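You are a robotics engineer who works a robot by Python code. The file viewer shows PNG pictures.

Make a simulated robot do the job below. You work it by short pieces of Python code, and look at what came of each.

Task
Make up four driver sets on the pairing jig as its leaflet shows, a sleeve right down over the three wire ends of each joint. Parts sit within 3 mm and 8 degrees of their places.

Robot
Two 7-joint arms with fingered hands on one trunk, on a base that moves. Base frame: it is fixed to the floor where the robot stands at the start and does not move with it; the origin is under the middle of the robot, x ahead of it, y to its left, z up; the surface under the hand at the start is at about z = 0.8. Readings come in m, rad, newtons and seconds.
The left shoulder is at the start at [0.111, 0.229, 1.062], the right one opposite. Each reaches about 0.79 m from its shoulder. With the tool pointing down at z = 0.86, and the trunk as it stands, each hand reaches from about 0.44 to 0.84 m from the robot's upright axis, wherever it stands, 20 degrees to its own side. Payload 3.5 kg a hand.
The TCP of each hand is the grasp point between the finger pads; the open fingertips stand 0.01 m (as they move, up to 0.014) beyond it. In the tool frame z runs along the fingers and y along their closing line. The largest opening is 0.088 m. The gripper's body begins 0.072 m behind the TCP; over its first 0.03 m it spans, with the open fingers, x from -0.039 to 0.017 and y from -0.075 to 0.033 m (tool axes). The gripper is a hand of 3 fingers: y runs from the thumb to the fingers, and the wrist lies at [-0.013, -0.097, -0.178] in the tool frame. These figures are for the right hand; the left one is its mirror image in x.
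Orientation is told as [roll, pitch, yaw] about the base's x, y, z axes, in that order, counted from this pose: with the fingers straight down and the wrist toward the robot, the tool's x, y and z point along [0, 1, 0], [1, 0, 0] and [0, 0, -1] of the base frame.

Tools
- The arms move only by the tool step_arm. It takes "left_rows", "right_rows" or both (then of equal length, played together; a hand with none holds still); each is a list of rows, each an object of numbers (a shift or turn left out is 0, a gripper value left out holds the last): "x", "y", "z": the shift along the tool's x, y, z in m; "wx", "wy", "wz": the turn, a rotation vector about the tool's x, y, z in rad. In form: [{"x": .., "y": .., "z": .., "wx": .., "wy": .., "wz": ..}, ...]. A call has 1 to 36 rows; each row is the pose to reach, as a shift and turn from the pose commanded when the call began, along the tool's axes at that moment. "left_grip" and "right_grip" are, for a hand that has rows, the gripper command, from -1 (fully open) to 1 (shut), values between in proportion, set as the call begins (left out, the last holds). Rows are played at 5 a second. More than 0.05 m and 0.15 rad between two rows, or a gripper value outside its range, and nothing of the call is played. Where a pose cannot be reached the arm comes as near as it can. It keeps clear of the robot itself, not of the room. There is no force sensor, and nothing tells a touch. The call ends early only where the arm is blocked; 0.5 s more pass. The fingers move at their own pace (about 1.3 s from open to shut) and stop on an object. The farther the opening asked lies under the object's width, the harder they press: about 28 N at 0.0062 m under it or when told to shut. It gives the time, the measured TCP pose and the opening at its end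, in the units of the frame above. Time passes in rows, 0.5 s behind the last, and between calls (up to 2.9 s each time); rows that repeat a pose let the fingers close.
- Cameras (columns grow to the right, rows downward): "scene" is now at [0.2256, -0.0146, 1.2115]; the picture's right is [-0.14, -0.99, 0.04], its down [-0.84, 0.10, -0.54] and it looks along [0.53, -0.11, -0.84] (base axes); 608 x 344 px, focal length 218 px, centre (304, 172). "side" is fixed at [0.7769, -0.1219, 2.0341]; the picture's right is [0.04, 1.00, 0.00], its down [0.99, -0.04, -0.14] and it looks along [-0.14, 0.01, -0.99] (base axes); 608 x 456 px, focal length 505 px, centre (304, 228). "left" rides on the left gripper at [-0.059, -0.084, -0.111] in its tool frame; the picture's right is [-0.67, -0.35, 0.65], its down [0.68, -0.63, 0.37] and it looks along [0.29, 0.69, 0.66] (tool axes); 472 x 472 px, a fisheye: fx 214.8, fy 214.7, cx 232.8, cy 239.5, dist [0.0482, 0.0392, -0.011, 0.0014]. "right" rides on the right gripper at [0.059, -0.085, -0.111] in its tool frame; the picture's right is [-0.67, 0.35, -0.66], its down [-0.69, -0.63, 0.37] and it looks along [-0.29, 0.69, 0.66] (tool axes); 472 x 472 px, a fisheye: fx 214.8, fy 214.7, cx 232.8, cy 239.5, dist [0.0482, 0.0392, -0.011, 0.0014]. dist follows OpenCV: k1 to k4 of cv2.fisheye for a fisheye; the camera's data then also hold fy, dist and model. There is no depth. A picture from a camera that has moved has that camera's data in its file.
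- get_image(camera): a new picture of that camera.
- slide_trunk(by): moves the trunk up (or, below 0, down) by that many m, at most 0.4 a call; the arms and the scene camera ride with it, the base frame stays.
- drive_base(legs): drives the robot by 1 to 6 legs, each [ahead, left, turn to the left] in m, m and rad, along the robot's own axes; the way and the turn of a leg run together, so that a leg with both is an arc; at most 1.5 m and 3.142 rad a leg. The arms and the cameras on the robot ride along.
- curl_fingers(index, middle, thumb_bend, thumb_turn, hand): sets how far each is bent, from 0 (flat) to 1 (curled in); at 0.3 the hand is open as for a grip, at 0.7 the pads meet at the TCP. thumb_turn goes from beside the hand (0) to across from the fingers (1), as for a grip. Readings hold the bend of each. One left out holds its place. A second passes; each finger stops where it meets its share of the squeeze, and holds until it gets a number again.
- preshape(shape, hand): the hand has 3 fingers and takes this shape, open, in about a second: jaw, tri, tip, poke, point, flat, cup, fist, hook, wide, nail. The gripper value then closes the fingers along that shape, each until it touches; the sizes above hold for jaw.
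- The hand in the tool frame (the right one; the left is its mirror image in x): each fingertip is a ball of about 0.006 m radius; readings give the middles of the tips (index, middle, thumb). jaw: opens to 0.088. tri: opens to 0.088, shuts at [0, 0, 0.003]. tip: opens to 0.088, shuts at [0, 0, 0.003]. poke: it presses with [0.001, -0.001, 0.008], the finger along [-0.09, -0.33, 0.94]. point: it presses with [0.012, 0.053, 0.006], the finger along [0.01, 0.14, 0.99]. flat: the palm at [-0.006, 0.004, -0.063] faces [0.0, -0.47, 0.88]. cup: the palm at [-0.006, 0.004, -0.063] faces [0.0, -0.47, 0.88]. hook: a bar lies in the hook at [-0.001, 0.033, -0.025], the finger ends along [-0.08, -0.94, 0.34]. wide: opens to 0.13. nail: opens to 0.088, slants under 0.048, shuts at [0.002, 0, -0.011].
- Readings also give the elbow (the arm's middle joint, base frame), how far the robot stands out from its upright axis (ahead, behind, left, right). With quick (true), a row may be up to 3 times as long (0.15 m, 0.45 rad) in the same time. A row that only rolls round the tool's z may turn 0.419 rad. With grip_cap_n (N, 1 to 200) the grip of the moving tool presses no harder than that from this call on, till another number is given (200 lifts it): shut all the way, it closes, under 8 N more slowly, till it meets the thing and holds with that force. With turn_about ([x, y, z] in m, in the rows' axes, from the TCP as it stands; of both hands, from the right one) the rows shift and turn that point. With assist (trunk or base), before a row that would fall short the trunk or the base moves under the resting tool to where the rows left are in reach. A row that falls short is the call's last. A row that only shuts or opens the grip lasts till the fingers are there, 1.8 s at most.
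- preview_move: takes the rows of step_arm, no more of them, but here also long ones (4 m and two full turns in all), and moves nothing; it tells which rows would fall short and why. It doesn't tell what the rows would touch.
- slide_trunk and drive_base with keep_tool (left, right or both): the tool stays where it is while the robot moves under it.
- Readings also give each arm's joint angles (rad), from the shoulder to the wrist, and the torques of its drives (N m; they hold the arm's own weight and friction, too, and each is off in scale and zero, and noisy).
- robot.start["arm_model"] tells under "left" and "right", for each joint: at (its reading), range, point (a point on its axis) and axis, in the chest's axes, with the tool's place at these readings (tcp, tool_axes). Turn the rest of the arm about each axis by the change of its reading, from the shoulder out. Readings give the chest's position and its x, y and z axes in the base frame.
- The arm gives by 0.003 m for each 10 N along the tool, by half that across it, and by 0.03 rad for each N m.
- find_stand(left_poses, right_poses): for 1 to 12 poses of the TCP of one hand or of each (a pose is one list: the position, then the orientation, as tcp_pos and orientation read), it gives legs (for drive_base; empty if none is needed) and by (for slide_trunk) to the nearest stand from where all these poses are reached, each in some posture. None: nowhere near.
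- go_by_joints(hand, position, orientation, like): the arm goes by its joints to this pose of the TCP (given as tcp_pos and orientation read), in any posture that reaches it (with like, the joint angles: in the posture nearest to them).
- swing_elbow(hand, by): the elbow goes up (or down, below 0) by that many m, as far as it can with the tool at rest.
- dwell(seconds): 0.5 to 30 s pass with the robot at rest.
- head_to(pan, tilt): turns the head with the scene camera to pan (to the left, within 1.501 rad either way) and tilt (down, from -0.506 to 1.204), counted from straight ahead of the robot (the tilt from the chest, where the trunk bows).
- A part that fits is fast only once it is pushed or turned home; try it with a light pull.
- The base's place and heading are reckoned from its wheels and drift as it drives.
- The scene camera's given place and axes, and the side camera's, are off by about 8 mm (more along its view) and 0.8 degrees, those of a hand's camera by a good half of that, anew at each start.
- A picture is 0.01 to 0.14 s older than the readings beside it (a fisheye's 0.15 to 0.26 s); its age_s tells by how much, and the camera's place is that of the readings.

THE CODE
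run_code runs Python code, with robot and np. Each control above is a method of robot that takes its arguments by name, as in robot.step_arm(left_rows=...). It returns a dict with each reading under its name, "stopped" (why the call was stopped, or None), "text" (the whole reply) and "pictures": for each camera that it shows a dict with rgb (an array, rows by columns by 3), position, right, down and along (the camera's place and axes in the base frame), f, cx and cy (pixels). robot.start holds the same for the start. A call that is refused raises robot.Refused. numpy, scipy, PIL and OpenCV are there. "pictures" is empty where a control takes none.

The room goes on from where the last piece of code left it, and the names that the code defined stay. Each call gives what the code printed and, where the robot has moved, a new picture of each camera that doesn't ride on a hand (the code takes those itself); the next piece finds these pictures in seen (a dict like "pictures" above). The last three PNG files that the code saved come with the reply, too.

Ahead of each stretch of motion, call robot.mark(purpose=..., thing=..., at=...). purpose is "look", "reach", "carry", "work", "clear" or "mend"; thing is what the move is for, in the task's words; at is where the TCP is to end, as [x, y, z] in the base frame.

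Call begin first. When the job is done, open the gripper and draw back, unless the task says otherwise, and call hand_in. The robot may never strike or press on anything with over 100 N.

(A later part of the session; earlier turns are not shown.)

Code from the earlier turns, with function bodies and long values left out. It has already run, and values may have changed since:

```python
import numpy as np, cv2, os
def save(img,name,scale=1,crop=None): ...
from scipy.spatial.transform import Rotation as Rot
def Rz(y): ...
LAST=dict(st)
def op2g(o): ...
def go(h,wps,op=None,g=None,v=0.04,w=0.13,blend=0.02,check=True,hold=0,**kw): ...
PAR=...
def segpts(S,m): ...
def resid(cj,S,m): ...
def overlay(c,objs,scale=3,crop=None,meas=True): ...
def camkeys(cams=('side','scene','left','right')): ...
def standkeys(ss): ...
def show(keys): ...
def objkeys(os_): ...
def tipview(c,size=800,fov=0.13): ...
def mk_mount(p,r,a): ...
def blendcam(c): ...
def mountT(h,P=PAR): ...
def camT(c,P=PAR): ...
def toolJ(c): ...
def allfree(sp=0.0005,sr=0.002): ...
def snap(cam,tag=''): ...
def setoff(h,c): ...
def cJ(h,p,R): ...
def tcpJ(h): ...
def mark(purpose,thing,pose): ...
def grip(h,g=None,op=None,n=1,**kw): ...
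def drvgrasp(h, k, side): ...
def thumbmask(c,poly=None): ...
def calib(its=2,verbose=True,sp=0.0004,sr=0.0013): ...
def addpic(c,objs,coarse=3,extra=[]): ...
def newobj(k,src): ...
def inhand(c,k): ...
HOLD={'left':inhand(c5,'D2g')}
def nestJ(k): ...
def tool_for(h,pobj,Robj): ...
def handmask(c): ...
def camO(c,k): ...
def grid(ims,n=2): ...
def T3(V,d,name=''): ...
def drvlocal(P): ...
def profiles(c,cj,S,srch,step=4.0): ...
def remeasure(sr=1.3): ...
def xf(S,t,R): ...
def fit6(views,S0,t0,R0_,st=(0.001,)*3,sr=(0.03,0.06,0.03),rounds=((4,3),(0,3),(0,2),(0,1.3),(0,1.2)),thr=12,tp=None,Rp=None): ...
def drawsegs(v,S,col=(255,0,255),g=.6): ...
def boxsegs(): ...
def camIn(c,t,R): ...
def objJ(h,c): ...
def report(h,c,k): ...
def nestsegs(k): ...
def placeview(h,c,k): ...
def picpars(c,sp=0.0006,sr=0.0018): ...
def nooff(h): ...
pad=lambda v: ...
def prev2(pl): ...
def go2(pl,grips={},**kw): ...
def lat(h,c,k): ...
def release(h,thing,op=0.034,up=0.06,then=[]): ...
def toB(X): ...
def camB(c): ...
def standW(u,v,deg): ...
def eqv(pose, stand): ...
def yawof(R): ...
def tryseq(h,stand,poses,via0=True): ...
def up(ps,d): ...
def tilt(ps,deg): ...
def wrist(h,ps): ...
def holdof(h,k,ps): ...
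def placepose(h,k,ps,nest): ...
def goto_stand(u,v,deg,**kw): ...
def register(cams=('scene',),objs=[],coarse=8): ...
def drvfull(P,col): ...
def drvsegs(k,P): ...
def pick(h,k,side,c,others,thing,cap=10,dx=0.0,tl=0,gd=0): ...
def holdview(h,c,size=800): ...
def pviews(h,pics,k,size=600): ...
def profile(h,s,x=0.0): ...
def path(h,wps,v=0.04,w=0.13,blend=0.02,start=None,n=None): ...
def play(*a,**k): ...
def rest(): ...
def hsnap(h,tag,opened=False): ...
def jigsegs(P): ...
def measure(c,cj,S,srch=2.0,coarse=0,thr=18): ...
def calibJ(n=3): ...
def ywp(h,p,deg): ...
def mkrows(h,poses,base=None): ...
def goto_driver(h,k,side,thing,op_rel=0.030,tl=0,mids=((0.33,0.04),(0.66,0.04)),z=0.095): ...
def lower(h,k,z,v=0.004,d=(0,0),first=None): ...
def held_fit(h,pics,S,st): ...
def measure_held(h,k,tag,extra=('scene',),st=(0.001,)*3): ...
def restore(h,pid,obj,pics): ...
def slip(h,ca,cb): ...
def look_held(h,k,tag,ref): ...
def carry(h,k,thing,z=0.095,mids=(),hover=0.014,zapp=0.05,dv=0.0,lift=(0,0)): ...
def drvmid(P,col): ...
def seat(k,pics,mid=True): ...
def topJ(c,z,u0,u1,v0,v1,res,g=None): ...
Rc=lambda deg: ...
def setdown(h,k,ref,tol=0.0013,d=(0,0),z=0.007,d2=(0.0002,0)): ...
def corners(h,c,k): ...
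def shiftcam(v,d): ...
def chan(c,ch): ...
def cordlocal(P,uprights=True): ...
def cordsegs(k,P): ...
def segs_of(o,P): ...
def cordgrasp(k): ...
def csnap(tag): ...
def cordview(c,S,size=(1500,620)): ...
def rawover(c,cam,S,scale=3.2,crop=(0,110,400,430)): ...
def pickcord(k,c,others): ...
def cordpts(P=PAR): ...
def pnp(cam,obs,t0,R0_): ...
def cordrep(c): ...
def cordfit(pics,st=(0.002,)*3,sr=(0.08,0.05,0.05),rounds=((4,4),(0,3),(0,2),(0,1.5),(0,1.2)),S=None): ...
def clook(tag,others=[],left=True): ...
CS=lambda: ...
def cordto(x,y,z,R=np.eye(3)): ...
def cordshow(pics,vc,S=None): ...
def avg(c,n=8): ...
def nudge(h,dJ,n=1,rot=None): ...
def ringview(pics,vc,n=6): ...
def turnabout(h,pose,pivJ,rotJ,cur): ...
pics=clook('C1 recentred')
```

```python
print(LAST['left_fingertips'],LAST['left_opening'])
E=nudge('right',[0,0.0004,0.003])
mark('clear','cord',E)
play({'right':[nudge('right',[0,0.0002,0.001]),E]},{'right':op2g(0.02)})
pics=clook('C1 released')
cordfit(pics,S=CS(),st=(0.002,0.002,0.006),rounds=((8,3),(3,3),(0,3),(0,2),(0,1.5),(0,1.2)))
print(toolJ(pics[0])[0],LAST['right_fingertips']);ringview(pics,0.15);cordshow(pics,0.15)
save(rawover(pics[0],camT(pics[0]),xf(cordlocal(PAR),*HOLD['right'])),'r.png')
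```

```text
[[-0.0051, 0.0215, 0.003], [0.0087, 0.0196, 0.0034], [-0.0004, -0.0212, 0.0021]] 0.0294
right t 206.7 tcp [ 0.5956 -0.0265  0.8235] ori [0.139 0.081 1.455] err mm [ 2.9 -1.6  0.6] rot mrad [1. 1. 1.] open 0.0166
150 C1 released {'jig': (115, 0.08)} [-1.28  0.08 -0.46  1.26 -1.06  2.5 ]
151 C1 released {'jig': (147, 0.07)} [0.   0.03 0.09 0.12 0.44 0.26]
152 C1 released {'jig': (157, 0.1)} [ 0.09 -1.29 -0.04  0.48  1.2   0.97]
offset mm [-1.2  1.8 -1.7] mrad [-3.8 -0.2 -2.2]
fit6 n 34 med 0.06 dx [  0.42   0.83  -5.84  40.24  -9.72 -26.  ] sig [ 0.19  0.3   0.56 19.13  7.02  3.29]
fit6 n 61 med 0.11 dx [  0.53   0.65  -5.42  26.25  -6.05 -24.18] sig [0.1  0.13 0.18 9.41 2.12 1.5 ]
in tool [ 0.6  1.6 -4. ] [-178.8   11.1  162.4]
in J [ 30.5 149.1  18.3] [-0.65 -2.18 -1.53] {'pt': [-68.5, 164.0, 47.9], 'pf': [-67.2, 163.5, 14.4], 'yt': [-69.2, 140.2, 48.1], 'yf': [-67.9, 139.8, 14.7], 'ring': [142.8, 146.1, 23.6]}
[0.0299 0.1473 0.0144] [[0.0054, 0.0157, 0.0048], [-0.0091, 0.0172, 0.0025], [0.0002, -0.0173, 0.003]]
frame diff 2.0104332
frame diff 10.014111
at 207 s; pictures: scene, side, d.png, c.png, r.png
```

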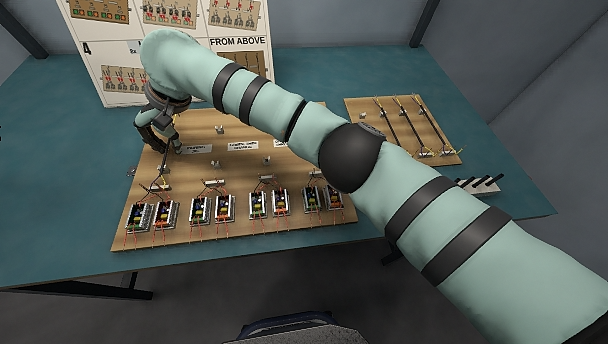

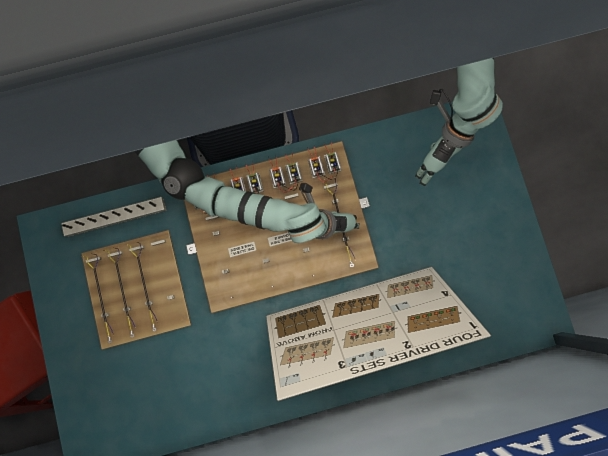

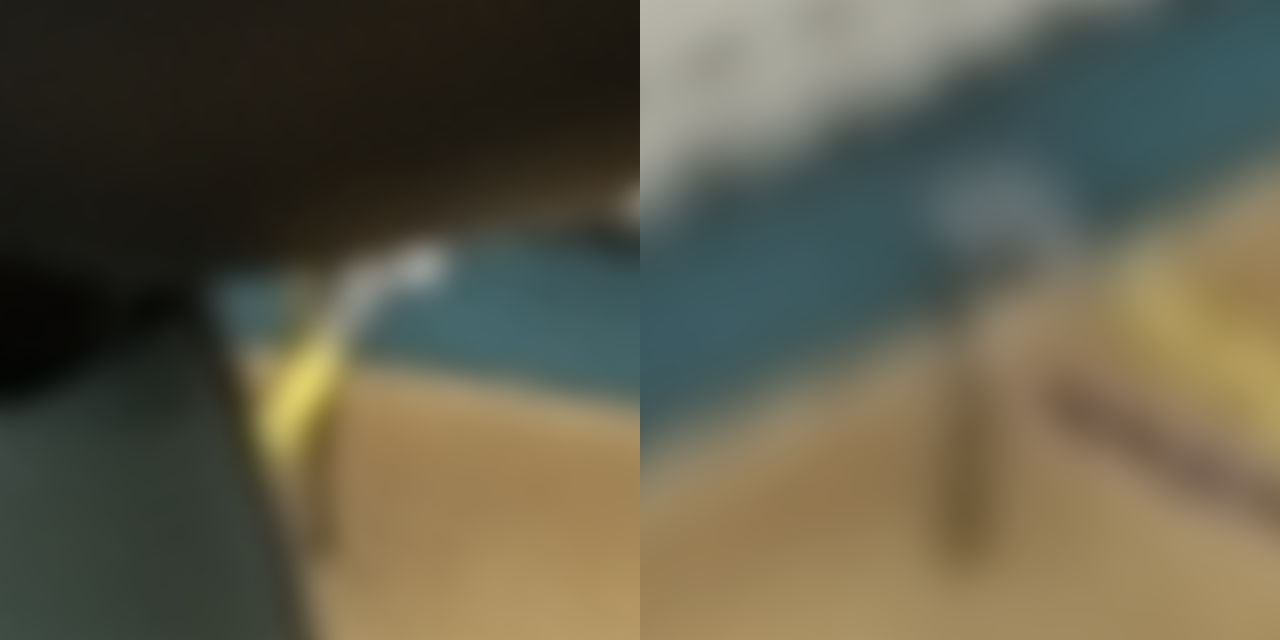

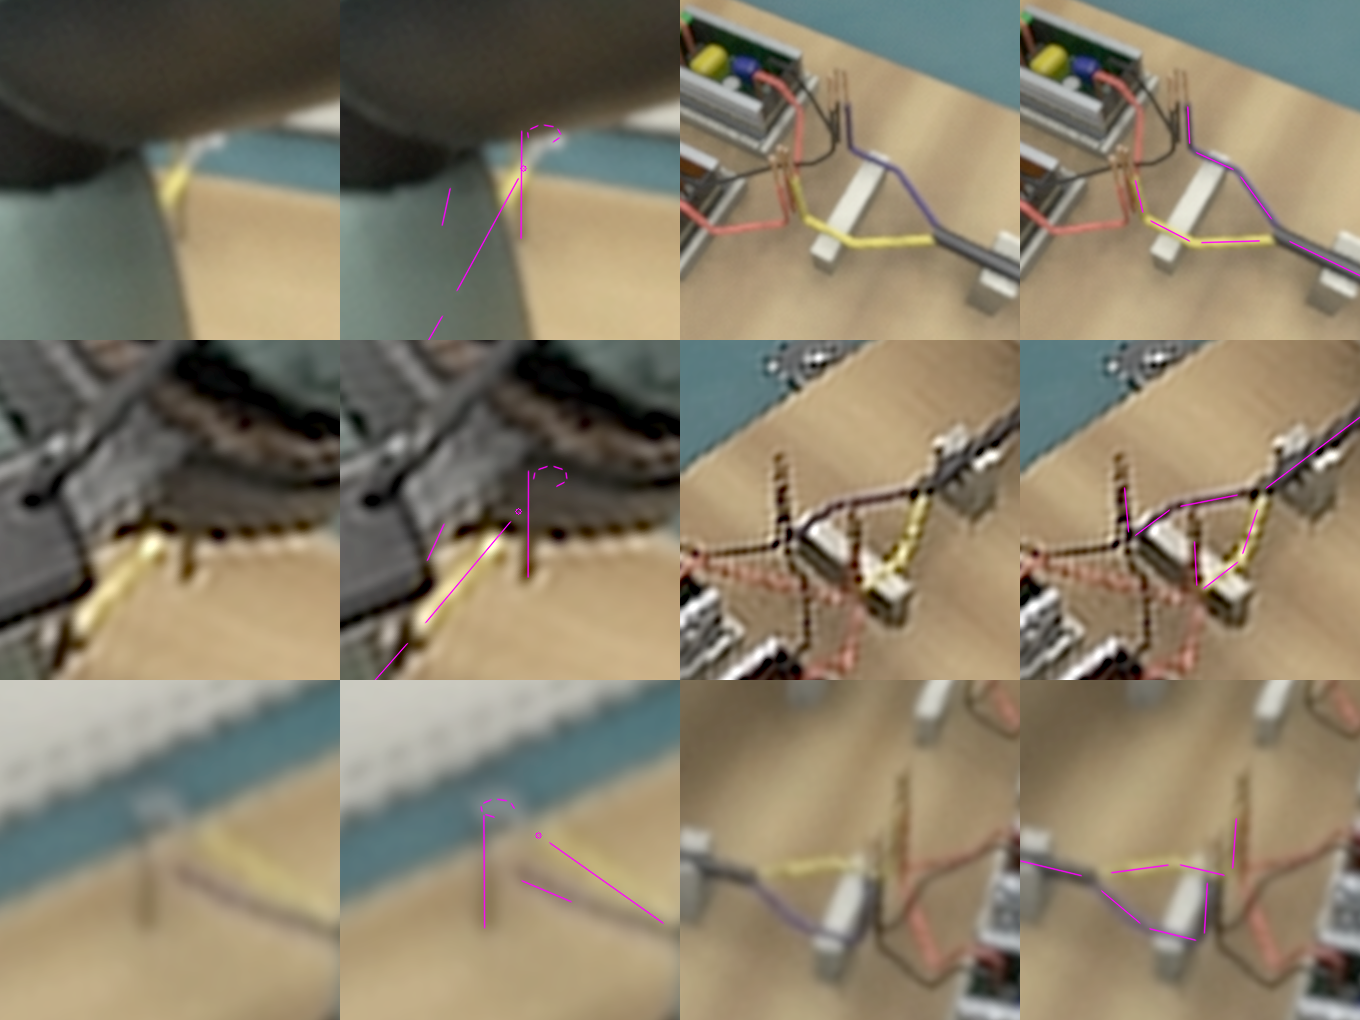

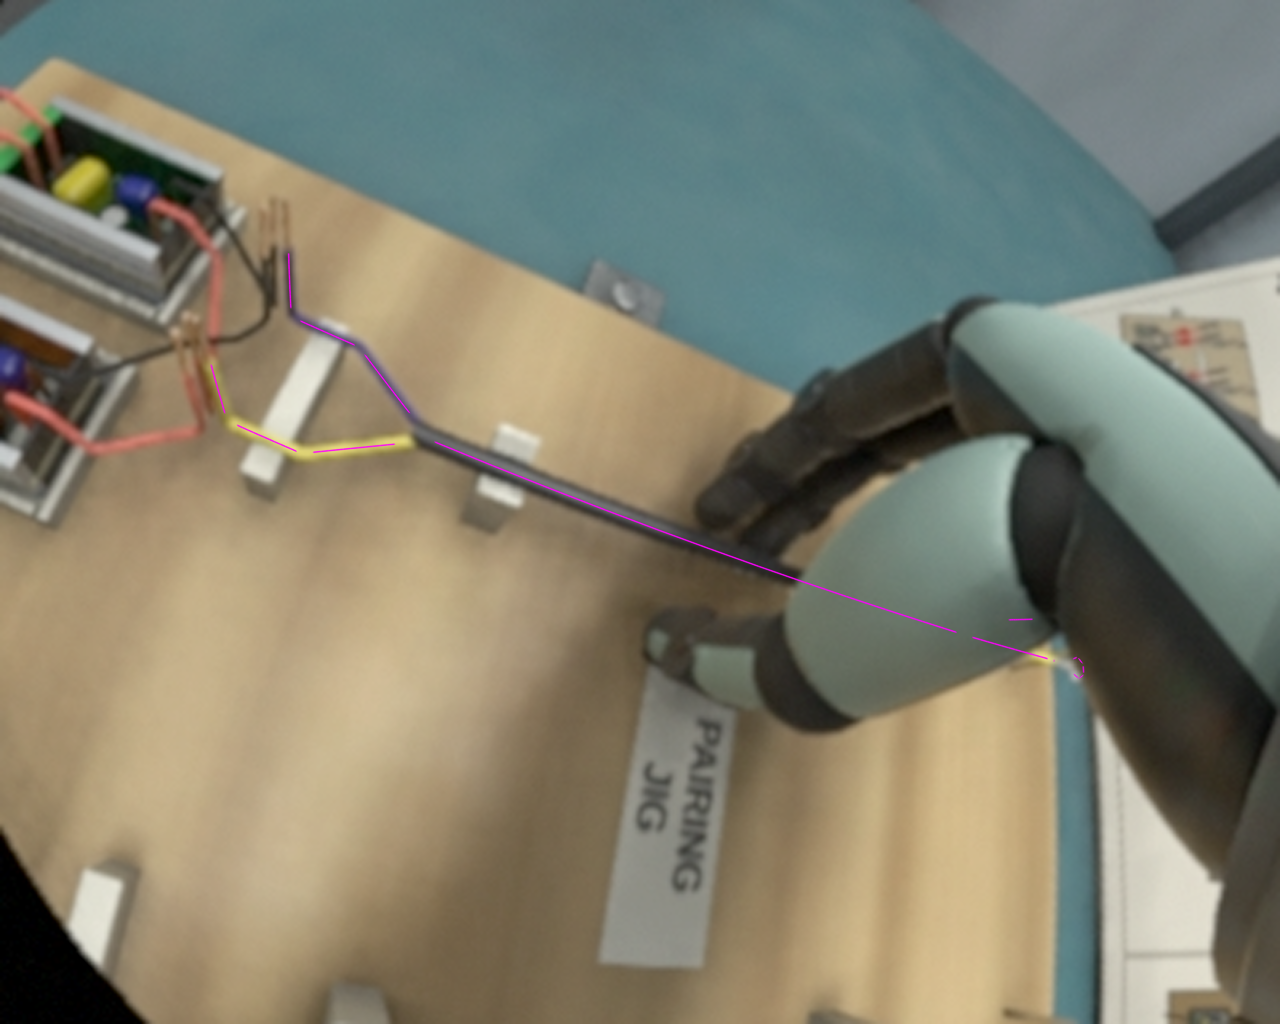

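```python
pc,Rc=objJ('right',pics[0]);yaw=Rot.from_matrix(Rc).as_euler('xyz')[2]
Rg=Rz(yaw+np.pi/2);pg=pc-Rg@np.array([-0.001,-0.0005,0.0042])
G=cJ('right',pg,Rg);mark('mend','cord',G)
go('right',[G],v=0.01,w=0.12)
pics=clook('C1 regrasp')
tp,tR=toolJ(pics[0]);HOLD['right']=(tR.T@(pc-tp),tR.T@Rc);print('expected',HOLD['right'][0])
cordfit(pics,S=CS(),rounds=((3,3),(0,3),(0,2),(0,1.5),(0,1.2)))
print(LAST['right_fingertips'])
save(rawover(pics[0],camT(pics[0]),xf(cordlocal(PAR),*HOLD['right'])),'r.png')
```

```text
right t 209.2 tcp [ 0.5913 -0.0253  0.8325] ori [-0.002  0.006  1.76 ] err mm [-0.5 -2.5  1.5] rot mrad [-2. -3.  1.] open 0.0195
153 C1 regrasp {'jig': (118, 0.09)} [-0.18 -0.26 -0.74  1.34  0.41  0.02]
154 C1 regrasp {'jig': (151, 0.08)} [-0.11  0.09  0.01  0.01  0.28  0.36]
155 C1 regrasp {'jig': (165, 0.09)} [ 0.   -1.26 -0.17  0.59  1.19  0.93]
offset mm [-0.1  2.  -1.1] mrad [-0.1  2.5  0.2]
expected [-0.0021 -0.0005  0.0036]
fit6 n 41 med 0.07 dx [-0.34  0.43 -0.75 19.8  -9.29 -5.96] sig [ 0.28  0.37  0.57 18.28  7.21  4.66]
fit6 n 70 med 0.12 dx [-0.03 -0.02 -0.05 -0.67 -1.07 -0.59] sig [0.1  0.1  0.15 9.21 1.73 1.22]
in tool [-2.1 -0.5  3.6] [179.5   2.1 179.9]
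in J [ 30.5 149.   18.2] [-0.69 -2.24 -1.56] {'pt': [-68.6, 164.0, 47.7], 'pf': [-67.3, 163.6, 14.2], 'yt': [-69.2, 140.3, 48.0], 'yf': [-67.9, 139.8, 14.5], 'ring': [142.8, 146.0, 23.6]}
[[0.0054, 0.0157, 0.0048], [-0.0093, 0.0152, 0.0024], [0.0002, -0.0173, 0.003]]
at 210 s; pictures: scene, side, r.png
```

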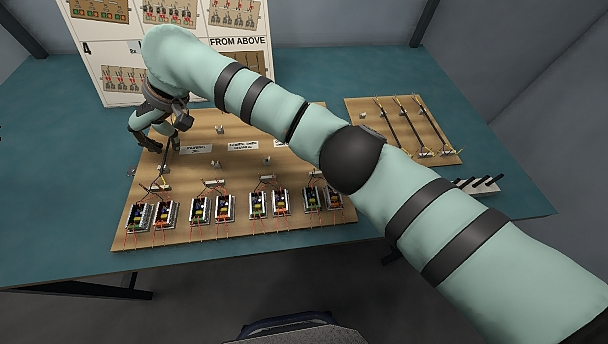

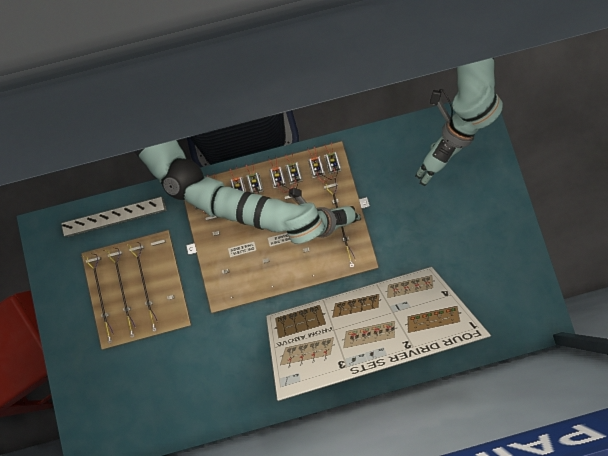

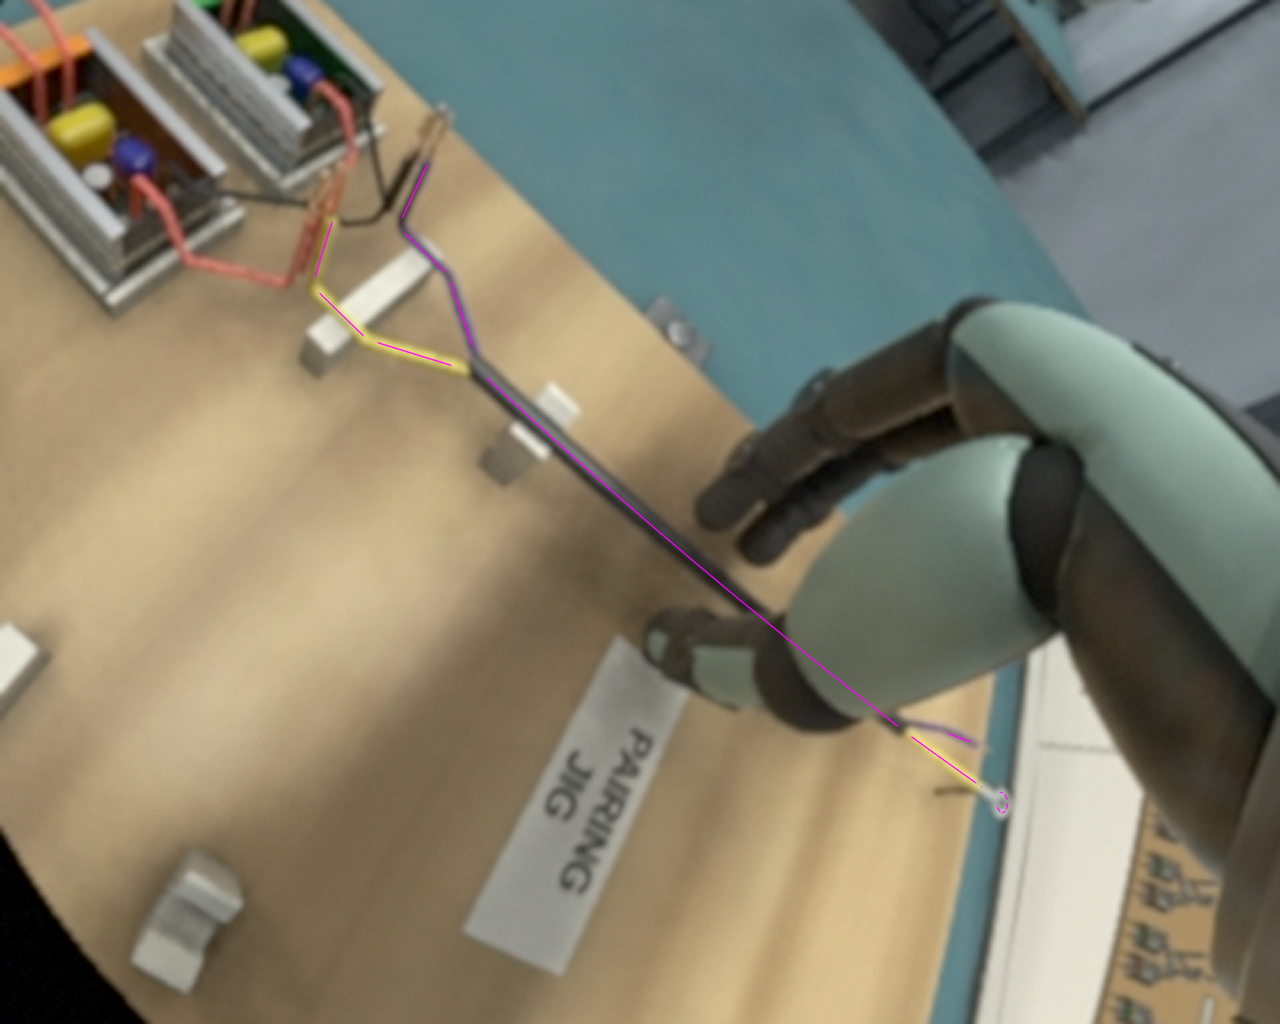

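```python
grip('right',op=0.003,grip_cap_n=4);print(LAST['right_fingertips'])
pics=clook('C1 pinched');print(LAST['right_fingertips'],LAST['right_opening'])
cordfit(pics,S=CS(),rounds=((4,3),(0,3),(0,2),(0,1.5),(0,1.2)))
save(rawover(pics[0],camT(pics[0]),xf(cordlocal(PAR),*HOLD['right'])),'r.png');ringview(pics,0.15)
```

```text
right t 210.9 tcp [ 0.5918 -0.0254  0.8326] ori [-0.002  0.006  1.76 ] err mm [-0.  -2.6  1.6] rot mrad [-2. -3.  1.] open 0.0056
[[0.0058, 0.0062, 0.0028], [-0.0091, 0.0082, 0.0027], [0.0002, -0.0074, 0.0019]]
156 C1 pinched {'jig': (116, 0.08)} [-0.21 -0.29 -0.7   1.    0.47 -0.81]
157 C1 pinched {'jig': (150, 0.09)} [-0.16  0.05 -0.01  0.05  0.12  0.42]
158 C1 pinched {'jig': (166, 0.09)} [ 0.04 -1.25 -0.16  0.45  1.28  1.02]
offset mm [-0.1  2.  -1.1] mrad [0.2 2.4 1.1]
[[0.0058, 0.0062, 0.0028], [-0.0092, 0.0079, 0.0027], [0.0002, -0.0074, 0.0019]] 0.0052
fit6 n 44 med 0.09 dx [ -0.42   0.51   0.91 -10.14 -22.39  14.92] sig [ 0.28  0.34  0.54 17.    6.56  4.37]
fit6 n 72 med 0.14 dx [ -0.08   0.04   1.7  -31.34 -15.15  20.21] sig [0.1  0.11 0.16 9.39 1.79 1.28]
in tool [-1.9 -0.4  1.9] [177.7   3.  178.7]
in J [ 30.3 149.1  19.9] [-2.56 -3.06 -0.43] {'pt': [-69.4, 163.2, 47.5], 'pf': [-67.6, 161.7, 14.1], 'yt': [-69.6, 139.5, 48.6], 'yf': [-67.8, 138.0, 15.2], 'ring': [142.6, 148.3, 26.9]}
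frame diff 4.4961414
frame diff 3.640785
at 211 s; pictures: scene, side, r.png, d.png
```

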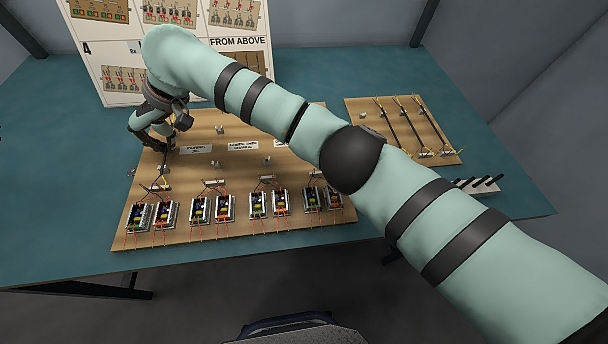

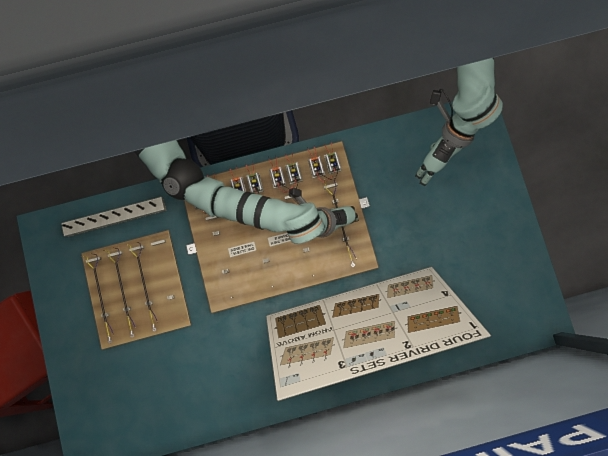

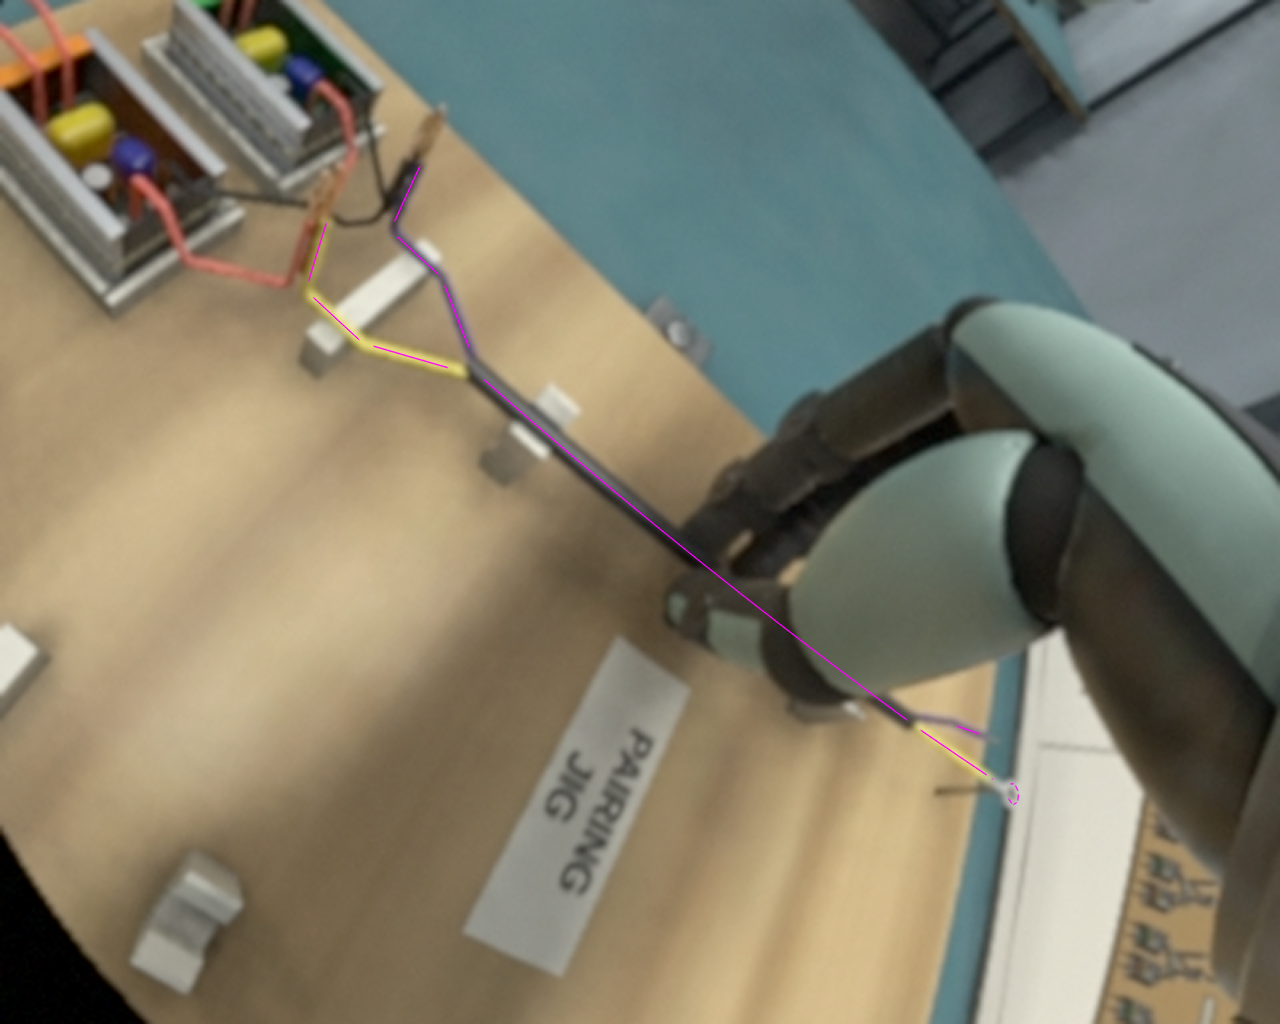

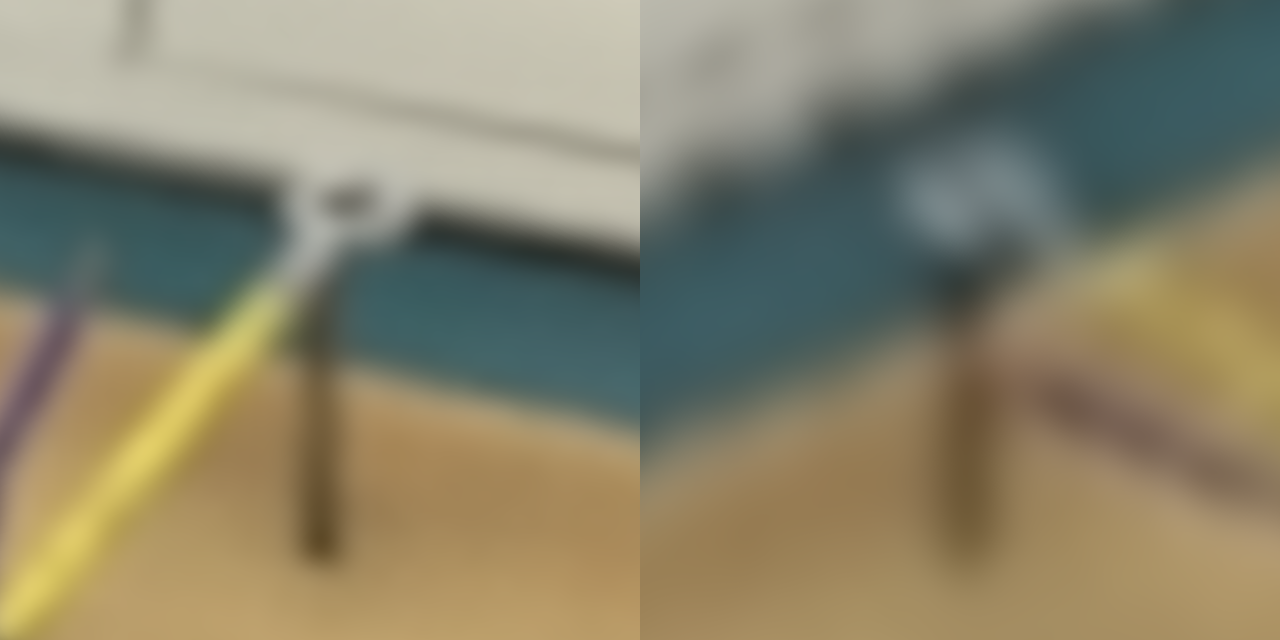

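```python
def eul(r,p,y): return Rot.from_euler('xyz',[r,p,y],degrees=True).as_matrix()
E=cordto(0.0296,0.150,0.0202,eul(-0.5,-3.06,0))
go('right',[E],v=0.005,w=0.03)
pics=clook('C1 over pin');print(LAST['right_fingertips'],LAST['right_opening'],toolJ(pics[0])[0])
cordfit(pics,S=CS(),rounds=((2,3),(0,3),(0,2),(0,1.5),(0,1.2)))
ringview(pics,0.15)
```

```text
right t 212.3 tcp [ 0.5924 -0.0238  0.8329] ori [ 0.003 -0.033  1.765] err mm [ 1.5 -1.7  1.6] rot mrad [ 1.  2. -3.] open 0.0052
159 C1 over pin {'jig': (113, 0.07)} [-1.03 -0.64 -1.07  0.66 -0.81 -0.52]
160 C1 over pin {'jig': (150, 0.08)} [-0.17 -0.04 -0.01  0.2  -0.05  0.49]
161 C1 over pin {'jig': (164, 0.09)} [ 0.05 -1.23 -0.26  0.45  1.26  0.98]
offset mm [ 0.2  2.5 -1.1] mrad [-1.1 -3.4  2.9]
[[0.0058, 0.0062, 0.0028], [-0.0092, 0.0079, 0.0027], [0.0002, -0.0074, 0.0019]] 0.0052 [0.0273 0.15   0.0222]
fit6 n 39 med 0.1 dx [ -0.12   0.37  -0.51 -28.52  -4.33   4.45] sig [ 0.31  0.39  0.57 17.51  7.22  5.26]
fit6 n 68 med 0.15 dx [  0.01   0.08  -0.09 -38.39  -2.71   5.65] sig [0.11 0.12 0.17 9.4  1.98 1.44]
in tool [-1.9 -0.3  2. ] [175.5   3.1 178.4]
in J [ 29.2 149.7  20.2] [-2.57 -2.9   0.22] {'pt': [-70.6, 162.7, 48.1], 'pf': [-68.9, 161.2, 14.7], 'yt': [-70.5, 138.9, 49.2], 'yf': [-68.8, 137.5, 15.7], 'ring': [141.5, 150.2, 26.9]}
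frame diff 4.7343135
frame diff 3.7507706
at 213 s; pictures: scene, side, d.png
```

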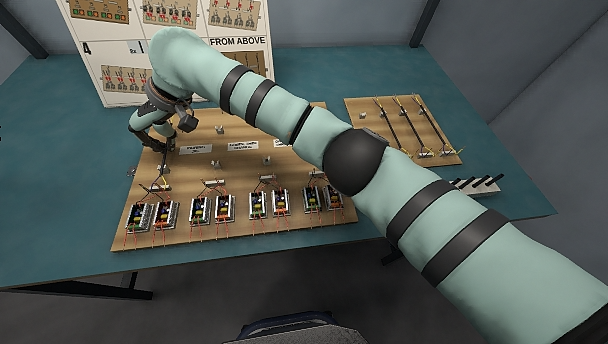

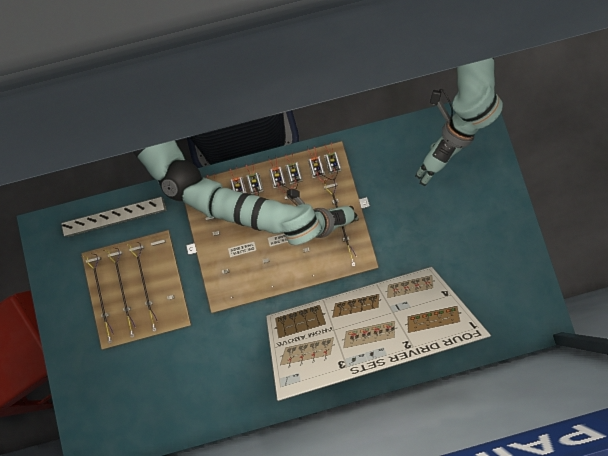

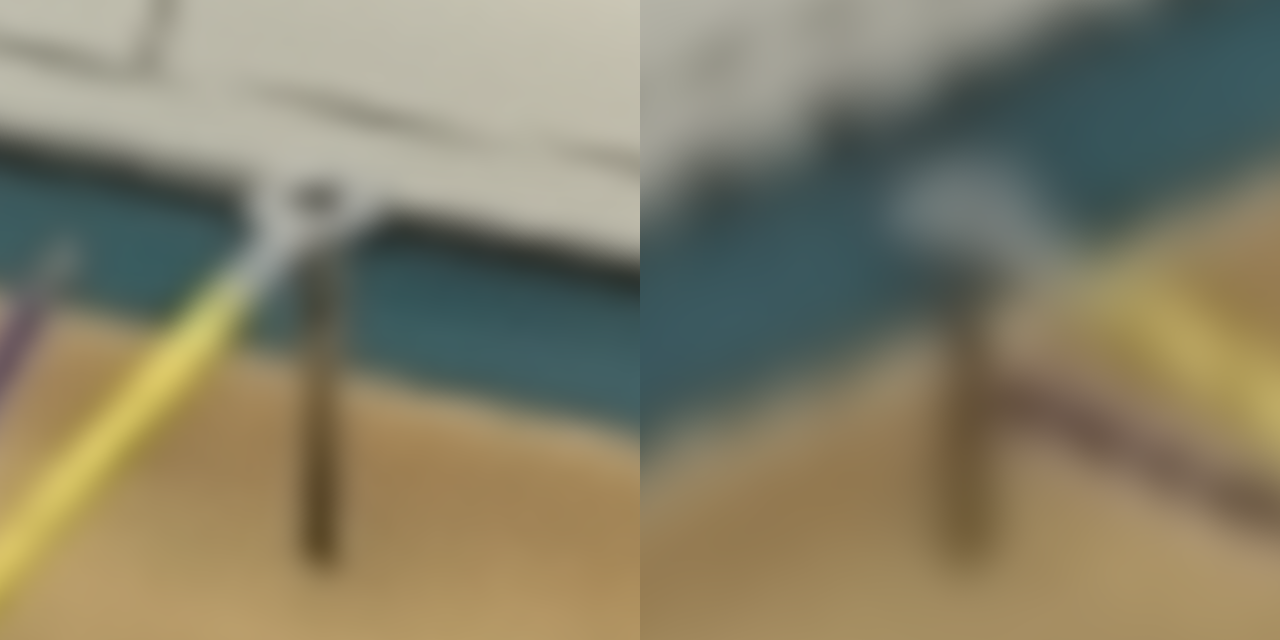

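```python
E=cordto(0.0295,0.1499,0.0175,eul(-2.57,-1.5,0.05))
go('right',[E],v=0.0015,w=0.015)
pics=clook('C1 on pin');print(LAST['right_fingertips'],LAST['right_opening'],toolJ(pics[0])[0])
cordfit(pics,S=CS(),rounds=((4,3),(0,3),(0,2),(0,1.5),(0,1.2)))
ringview(pics,0.15)
```

```text
right t 213.8 tcp [ 0.5918 -0.0237  0.8297] ori [ 0.022 -0.034  1.765] err mm [ 0.6 -1.9  1. ] rot mrad [ 3. -3.  0.] open 0.0045
162 C1 on pin {'jig': (113, 0.08)} [-1.1  -0.75  0.33 -0.16  1.16  1.27]
163 C1 on pin {'jig': (147, 0.08)} [-0.13 -0.02  0.    0.3   0.01  0.52]
164 C1 on pin {'jig': (168, 0.1)} [-0.1  -1.11 -0.17  0.43  1.13  1.13]
offset mm [ 0.2  1.9 -1.5] mrad [-4.   3.7 -0.8]
[[0.005, 0.0055, 0.0028], [-0.0099, 0.0068, 0.0027], [0.002, -0.0077, 0.002]] 0.0035 [0.0277 0.1508 0.0199]
fit6 n 40 med 0.08 dx [ -0.47  -0.    -0.01  49.8  -15.1    4.15] sig [ 0.29  0.38  0.53 17.46  6.82  4.81]
fit6 n 68 med 0.17 dx [-0.21 -0.42  0.53 33.35 -9.03  8.17] sig [0.11 0.12 0.16 9.57 1.94 1.41]
in tool [-1.7 -0.7  1.5] [177.4   3.6 177.9]
in J [ 29.3 150.1  18.4] [-0.61 -2.44  0.74] {'pt': [-70.3, 161.1, 47.6], 'pf': [-68.9, 160.7, 14.1], 'yt': [-70.0, 137.3, 47.8], 'yf': [-68.6, 137.0, 14.3], 'ring': [141.6, 151.6, 24.2]}
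frame diff 1.1685654
frame diff 1.7043743
at 214 s; pictures: scene, side, d.png
```

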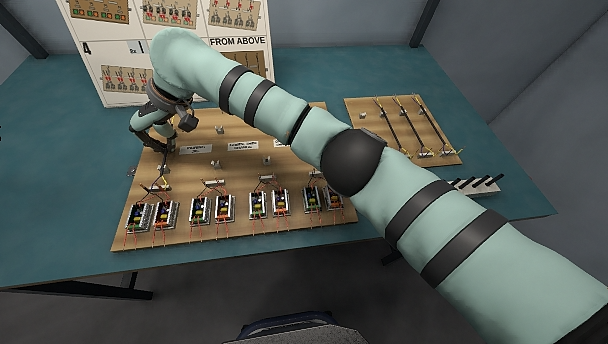

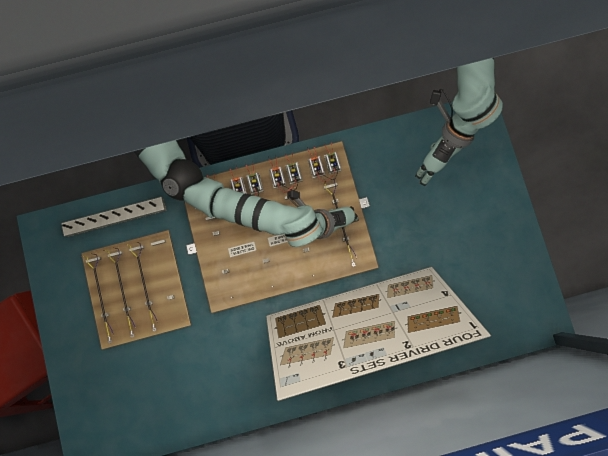

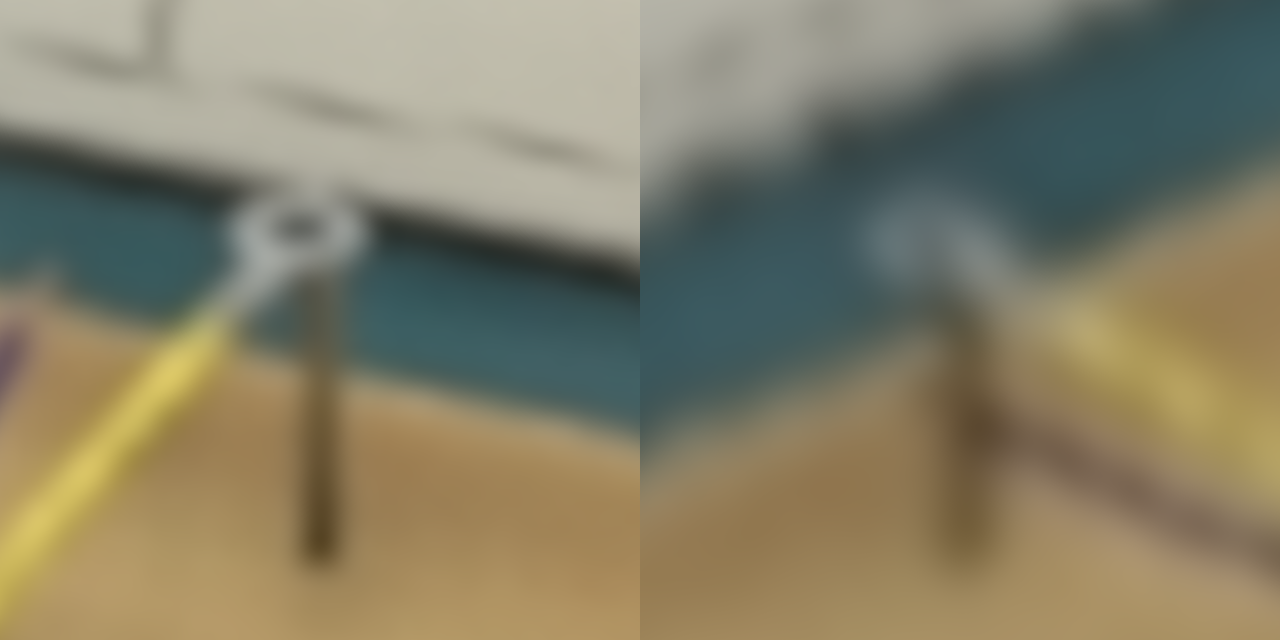

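```python
play({'right':[nudge('right',[0.0001,-0.0005,-0.0001]),nudge('right',[0.0002,-0.001,-0.0003])]})
pics=clook('C1 slid');print(LAST['right_fingertips'],LAST['right_opening'],toolJ(pics[0])[0])
cordfit(pics,S=CS(),rounds=((4,3),(0,3),(0,2),(0,1.5),(0,1.2)))
ringview(pics,0.15)
```

```text
right t 215.2 tcp [ 0.5923 -0.0247  0.829 ] ori [ 0.02  -0.034  1.763] err mm [ 0.7 -1.9  0.6] rot mrad [ 4. -5. -2.] open 0.0055
165 C1 slid {'jig': (114, 0.09)} [-0.66 -0.69  0.06  0.33  0.38  0.96]
166 C1 slid {'jig': (144, 0.08)} [-0.13  0.05  0.08  0.06  0.2   0.33]
167 C1 slid {'jig': (165, 0.08)} [ 0.1  -1.11 -0.09  0.35  1.6   0.69]
offset mm [ 0.1  2.6 -0.8] mrad [-3.8  3.9 -0.4]
[[0.005, 0.0048, 0.0041], [-0.009, 0.0074, 0.0026], [-0.0006, -0.0072, 0.0014]] 0.0021 [0.0278 0.149  0.0189]
fit6 n 34 med 0.19 dx [  0.08   2.98   1.87  14.53 -16.8   -1.5 ] sig [ 0.34  0.5   0.65 18.97  7.59  5.72]
fit6 n 56 med 0.16 dx [  0.18   1.65   2.5    2.33 -16.94 -11.92] sig [0.1  0.22 0.17 9.61 1.99 2.58]
in tool [-1.7  1.  -1. ] [177.5   4.6 178.5]
in J [ 29.6 150.   19.9] [-0.45 -3.42  0.04] {'pt': [-70.5, 162.1, 47.4], 'pf': [-68.5, 161.8, 13.9], 'yt': [-70.4, 138.3, 47.6], 'yf': [-68.4, 138.1, 14.1], 'ring': [141.8, 150.1, 27.6]}
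frame diff 3.717704
frame diff 10.513089
at 216 s; pictures: scene, side, d.png
```

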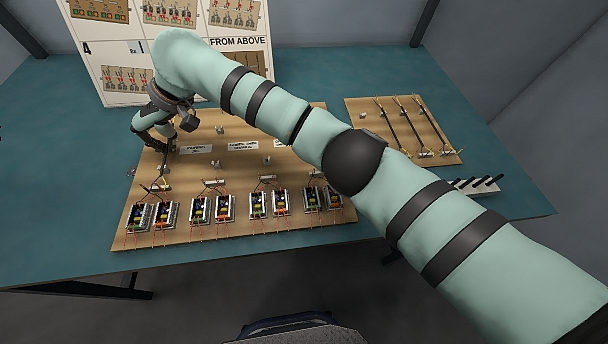

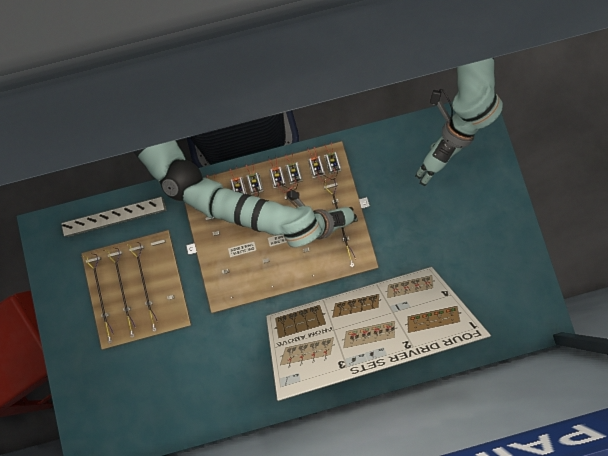

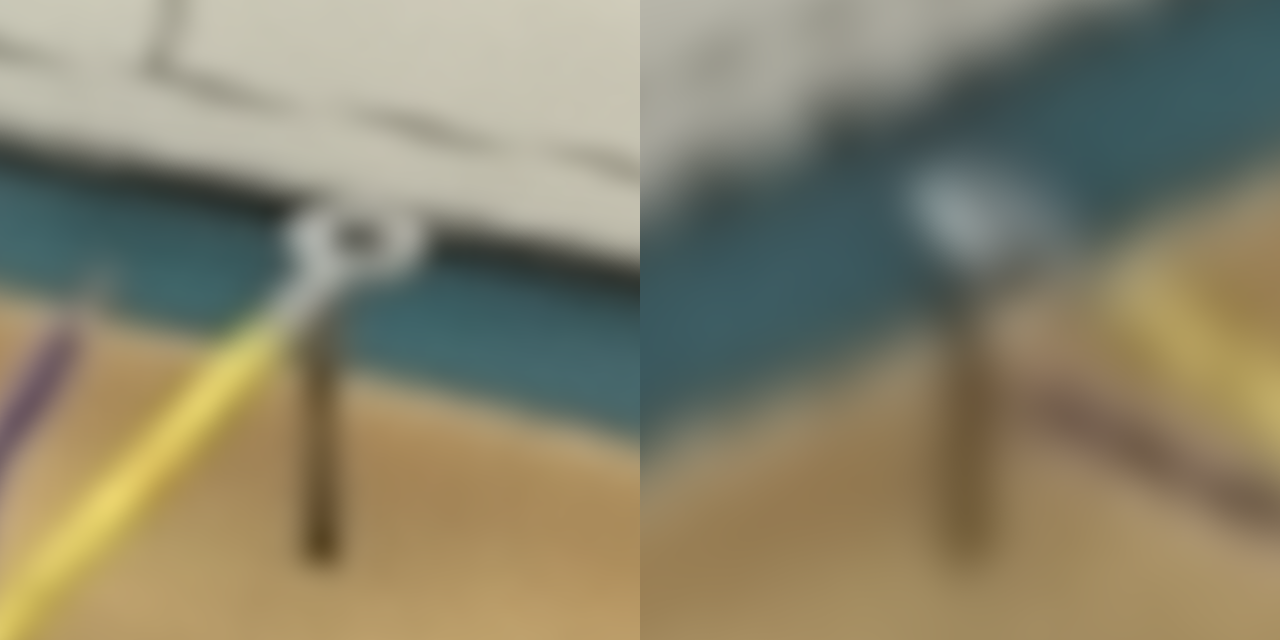

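```python
tp,tR=toolJ(pics[0]);Rc=eul(-0.5,-2.45,-0.7);pc=np.array([0.0296,0.1490,0.0184])
HOLD['right']=(tR.T@(pc-tp),tR.T@Rc)
cordfit(pics,S=CS(),rounds=((0,2.5),(0,2),(0,1.5),(0,1.2)))
save(rawover(pics[0],camT(pics[0]),xf(cordlocal(PAR),*HOLD['right'])),'r.png');cordshow(pics,0.15)
save(tipview(pics[0],900,0.07),'t.png')
```

```text
fit6 n 43 med 0.09 dx [-0.51  0.47 -0.59 24.33 -6.64 -3.28] sig [ 0.3   0.37  0.52 16.72  6.86  4.9 ]
fit6 n 70 med 0.2 dx [-0.22 -0.15  0.34  6.56 -3.84 -0.84] sig [0.11 0.12 0.17 9.32 1.99 1.36]
in tool [-1.5 -0.2  0.2] [177.9   3.9 179.3]
in J [ 29.4 148.9  18.7] [-0.12 -2.67 -0.75] {'pt': [-70.1, 162.1, 47.6], 'pf': [-68.5, 162.0, 14.1], 'yt': [-70.4, 138.3, 47.6], 'yf': [-68.8, 138.3, 14.2], 'ring': [141.7, 147.4, 25.0]}
at 216 s; pictures: r.png, c.png, t.png
```

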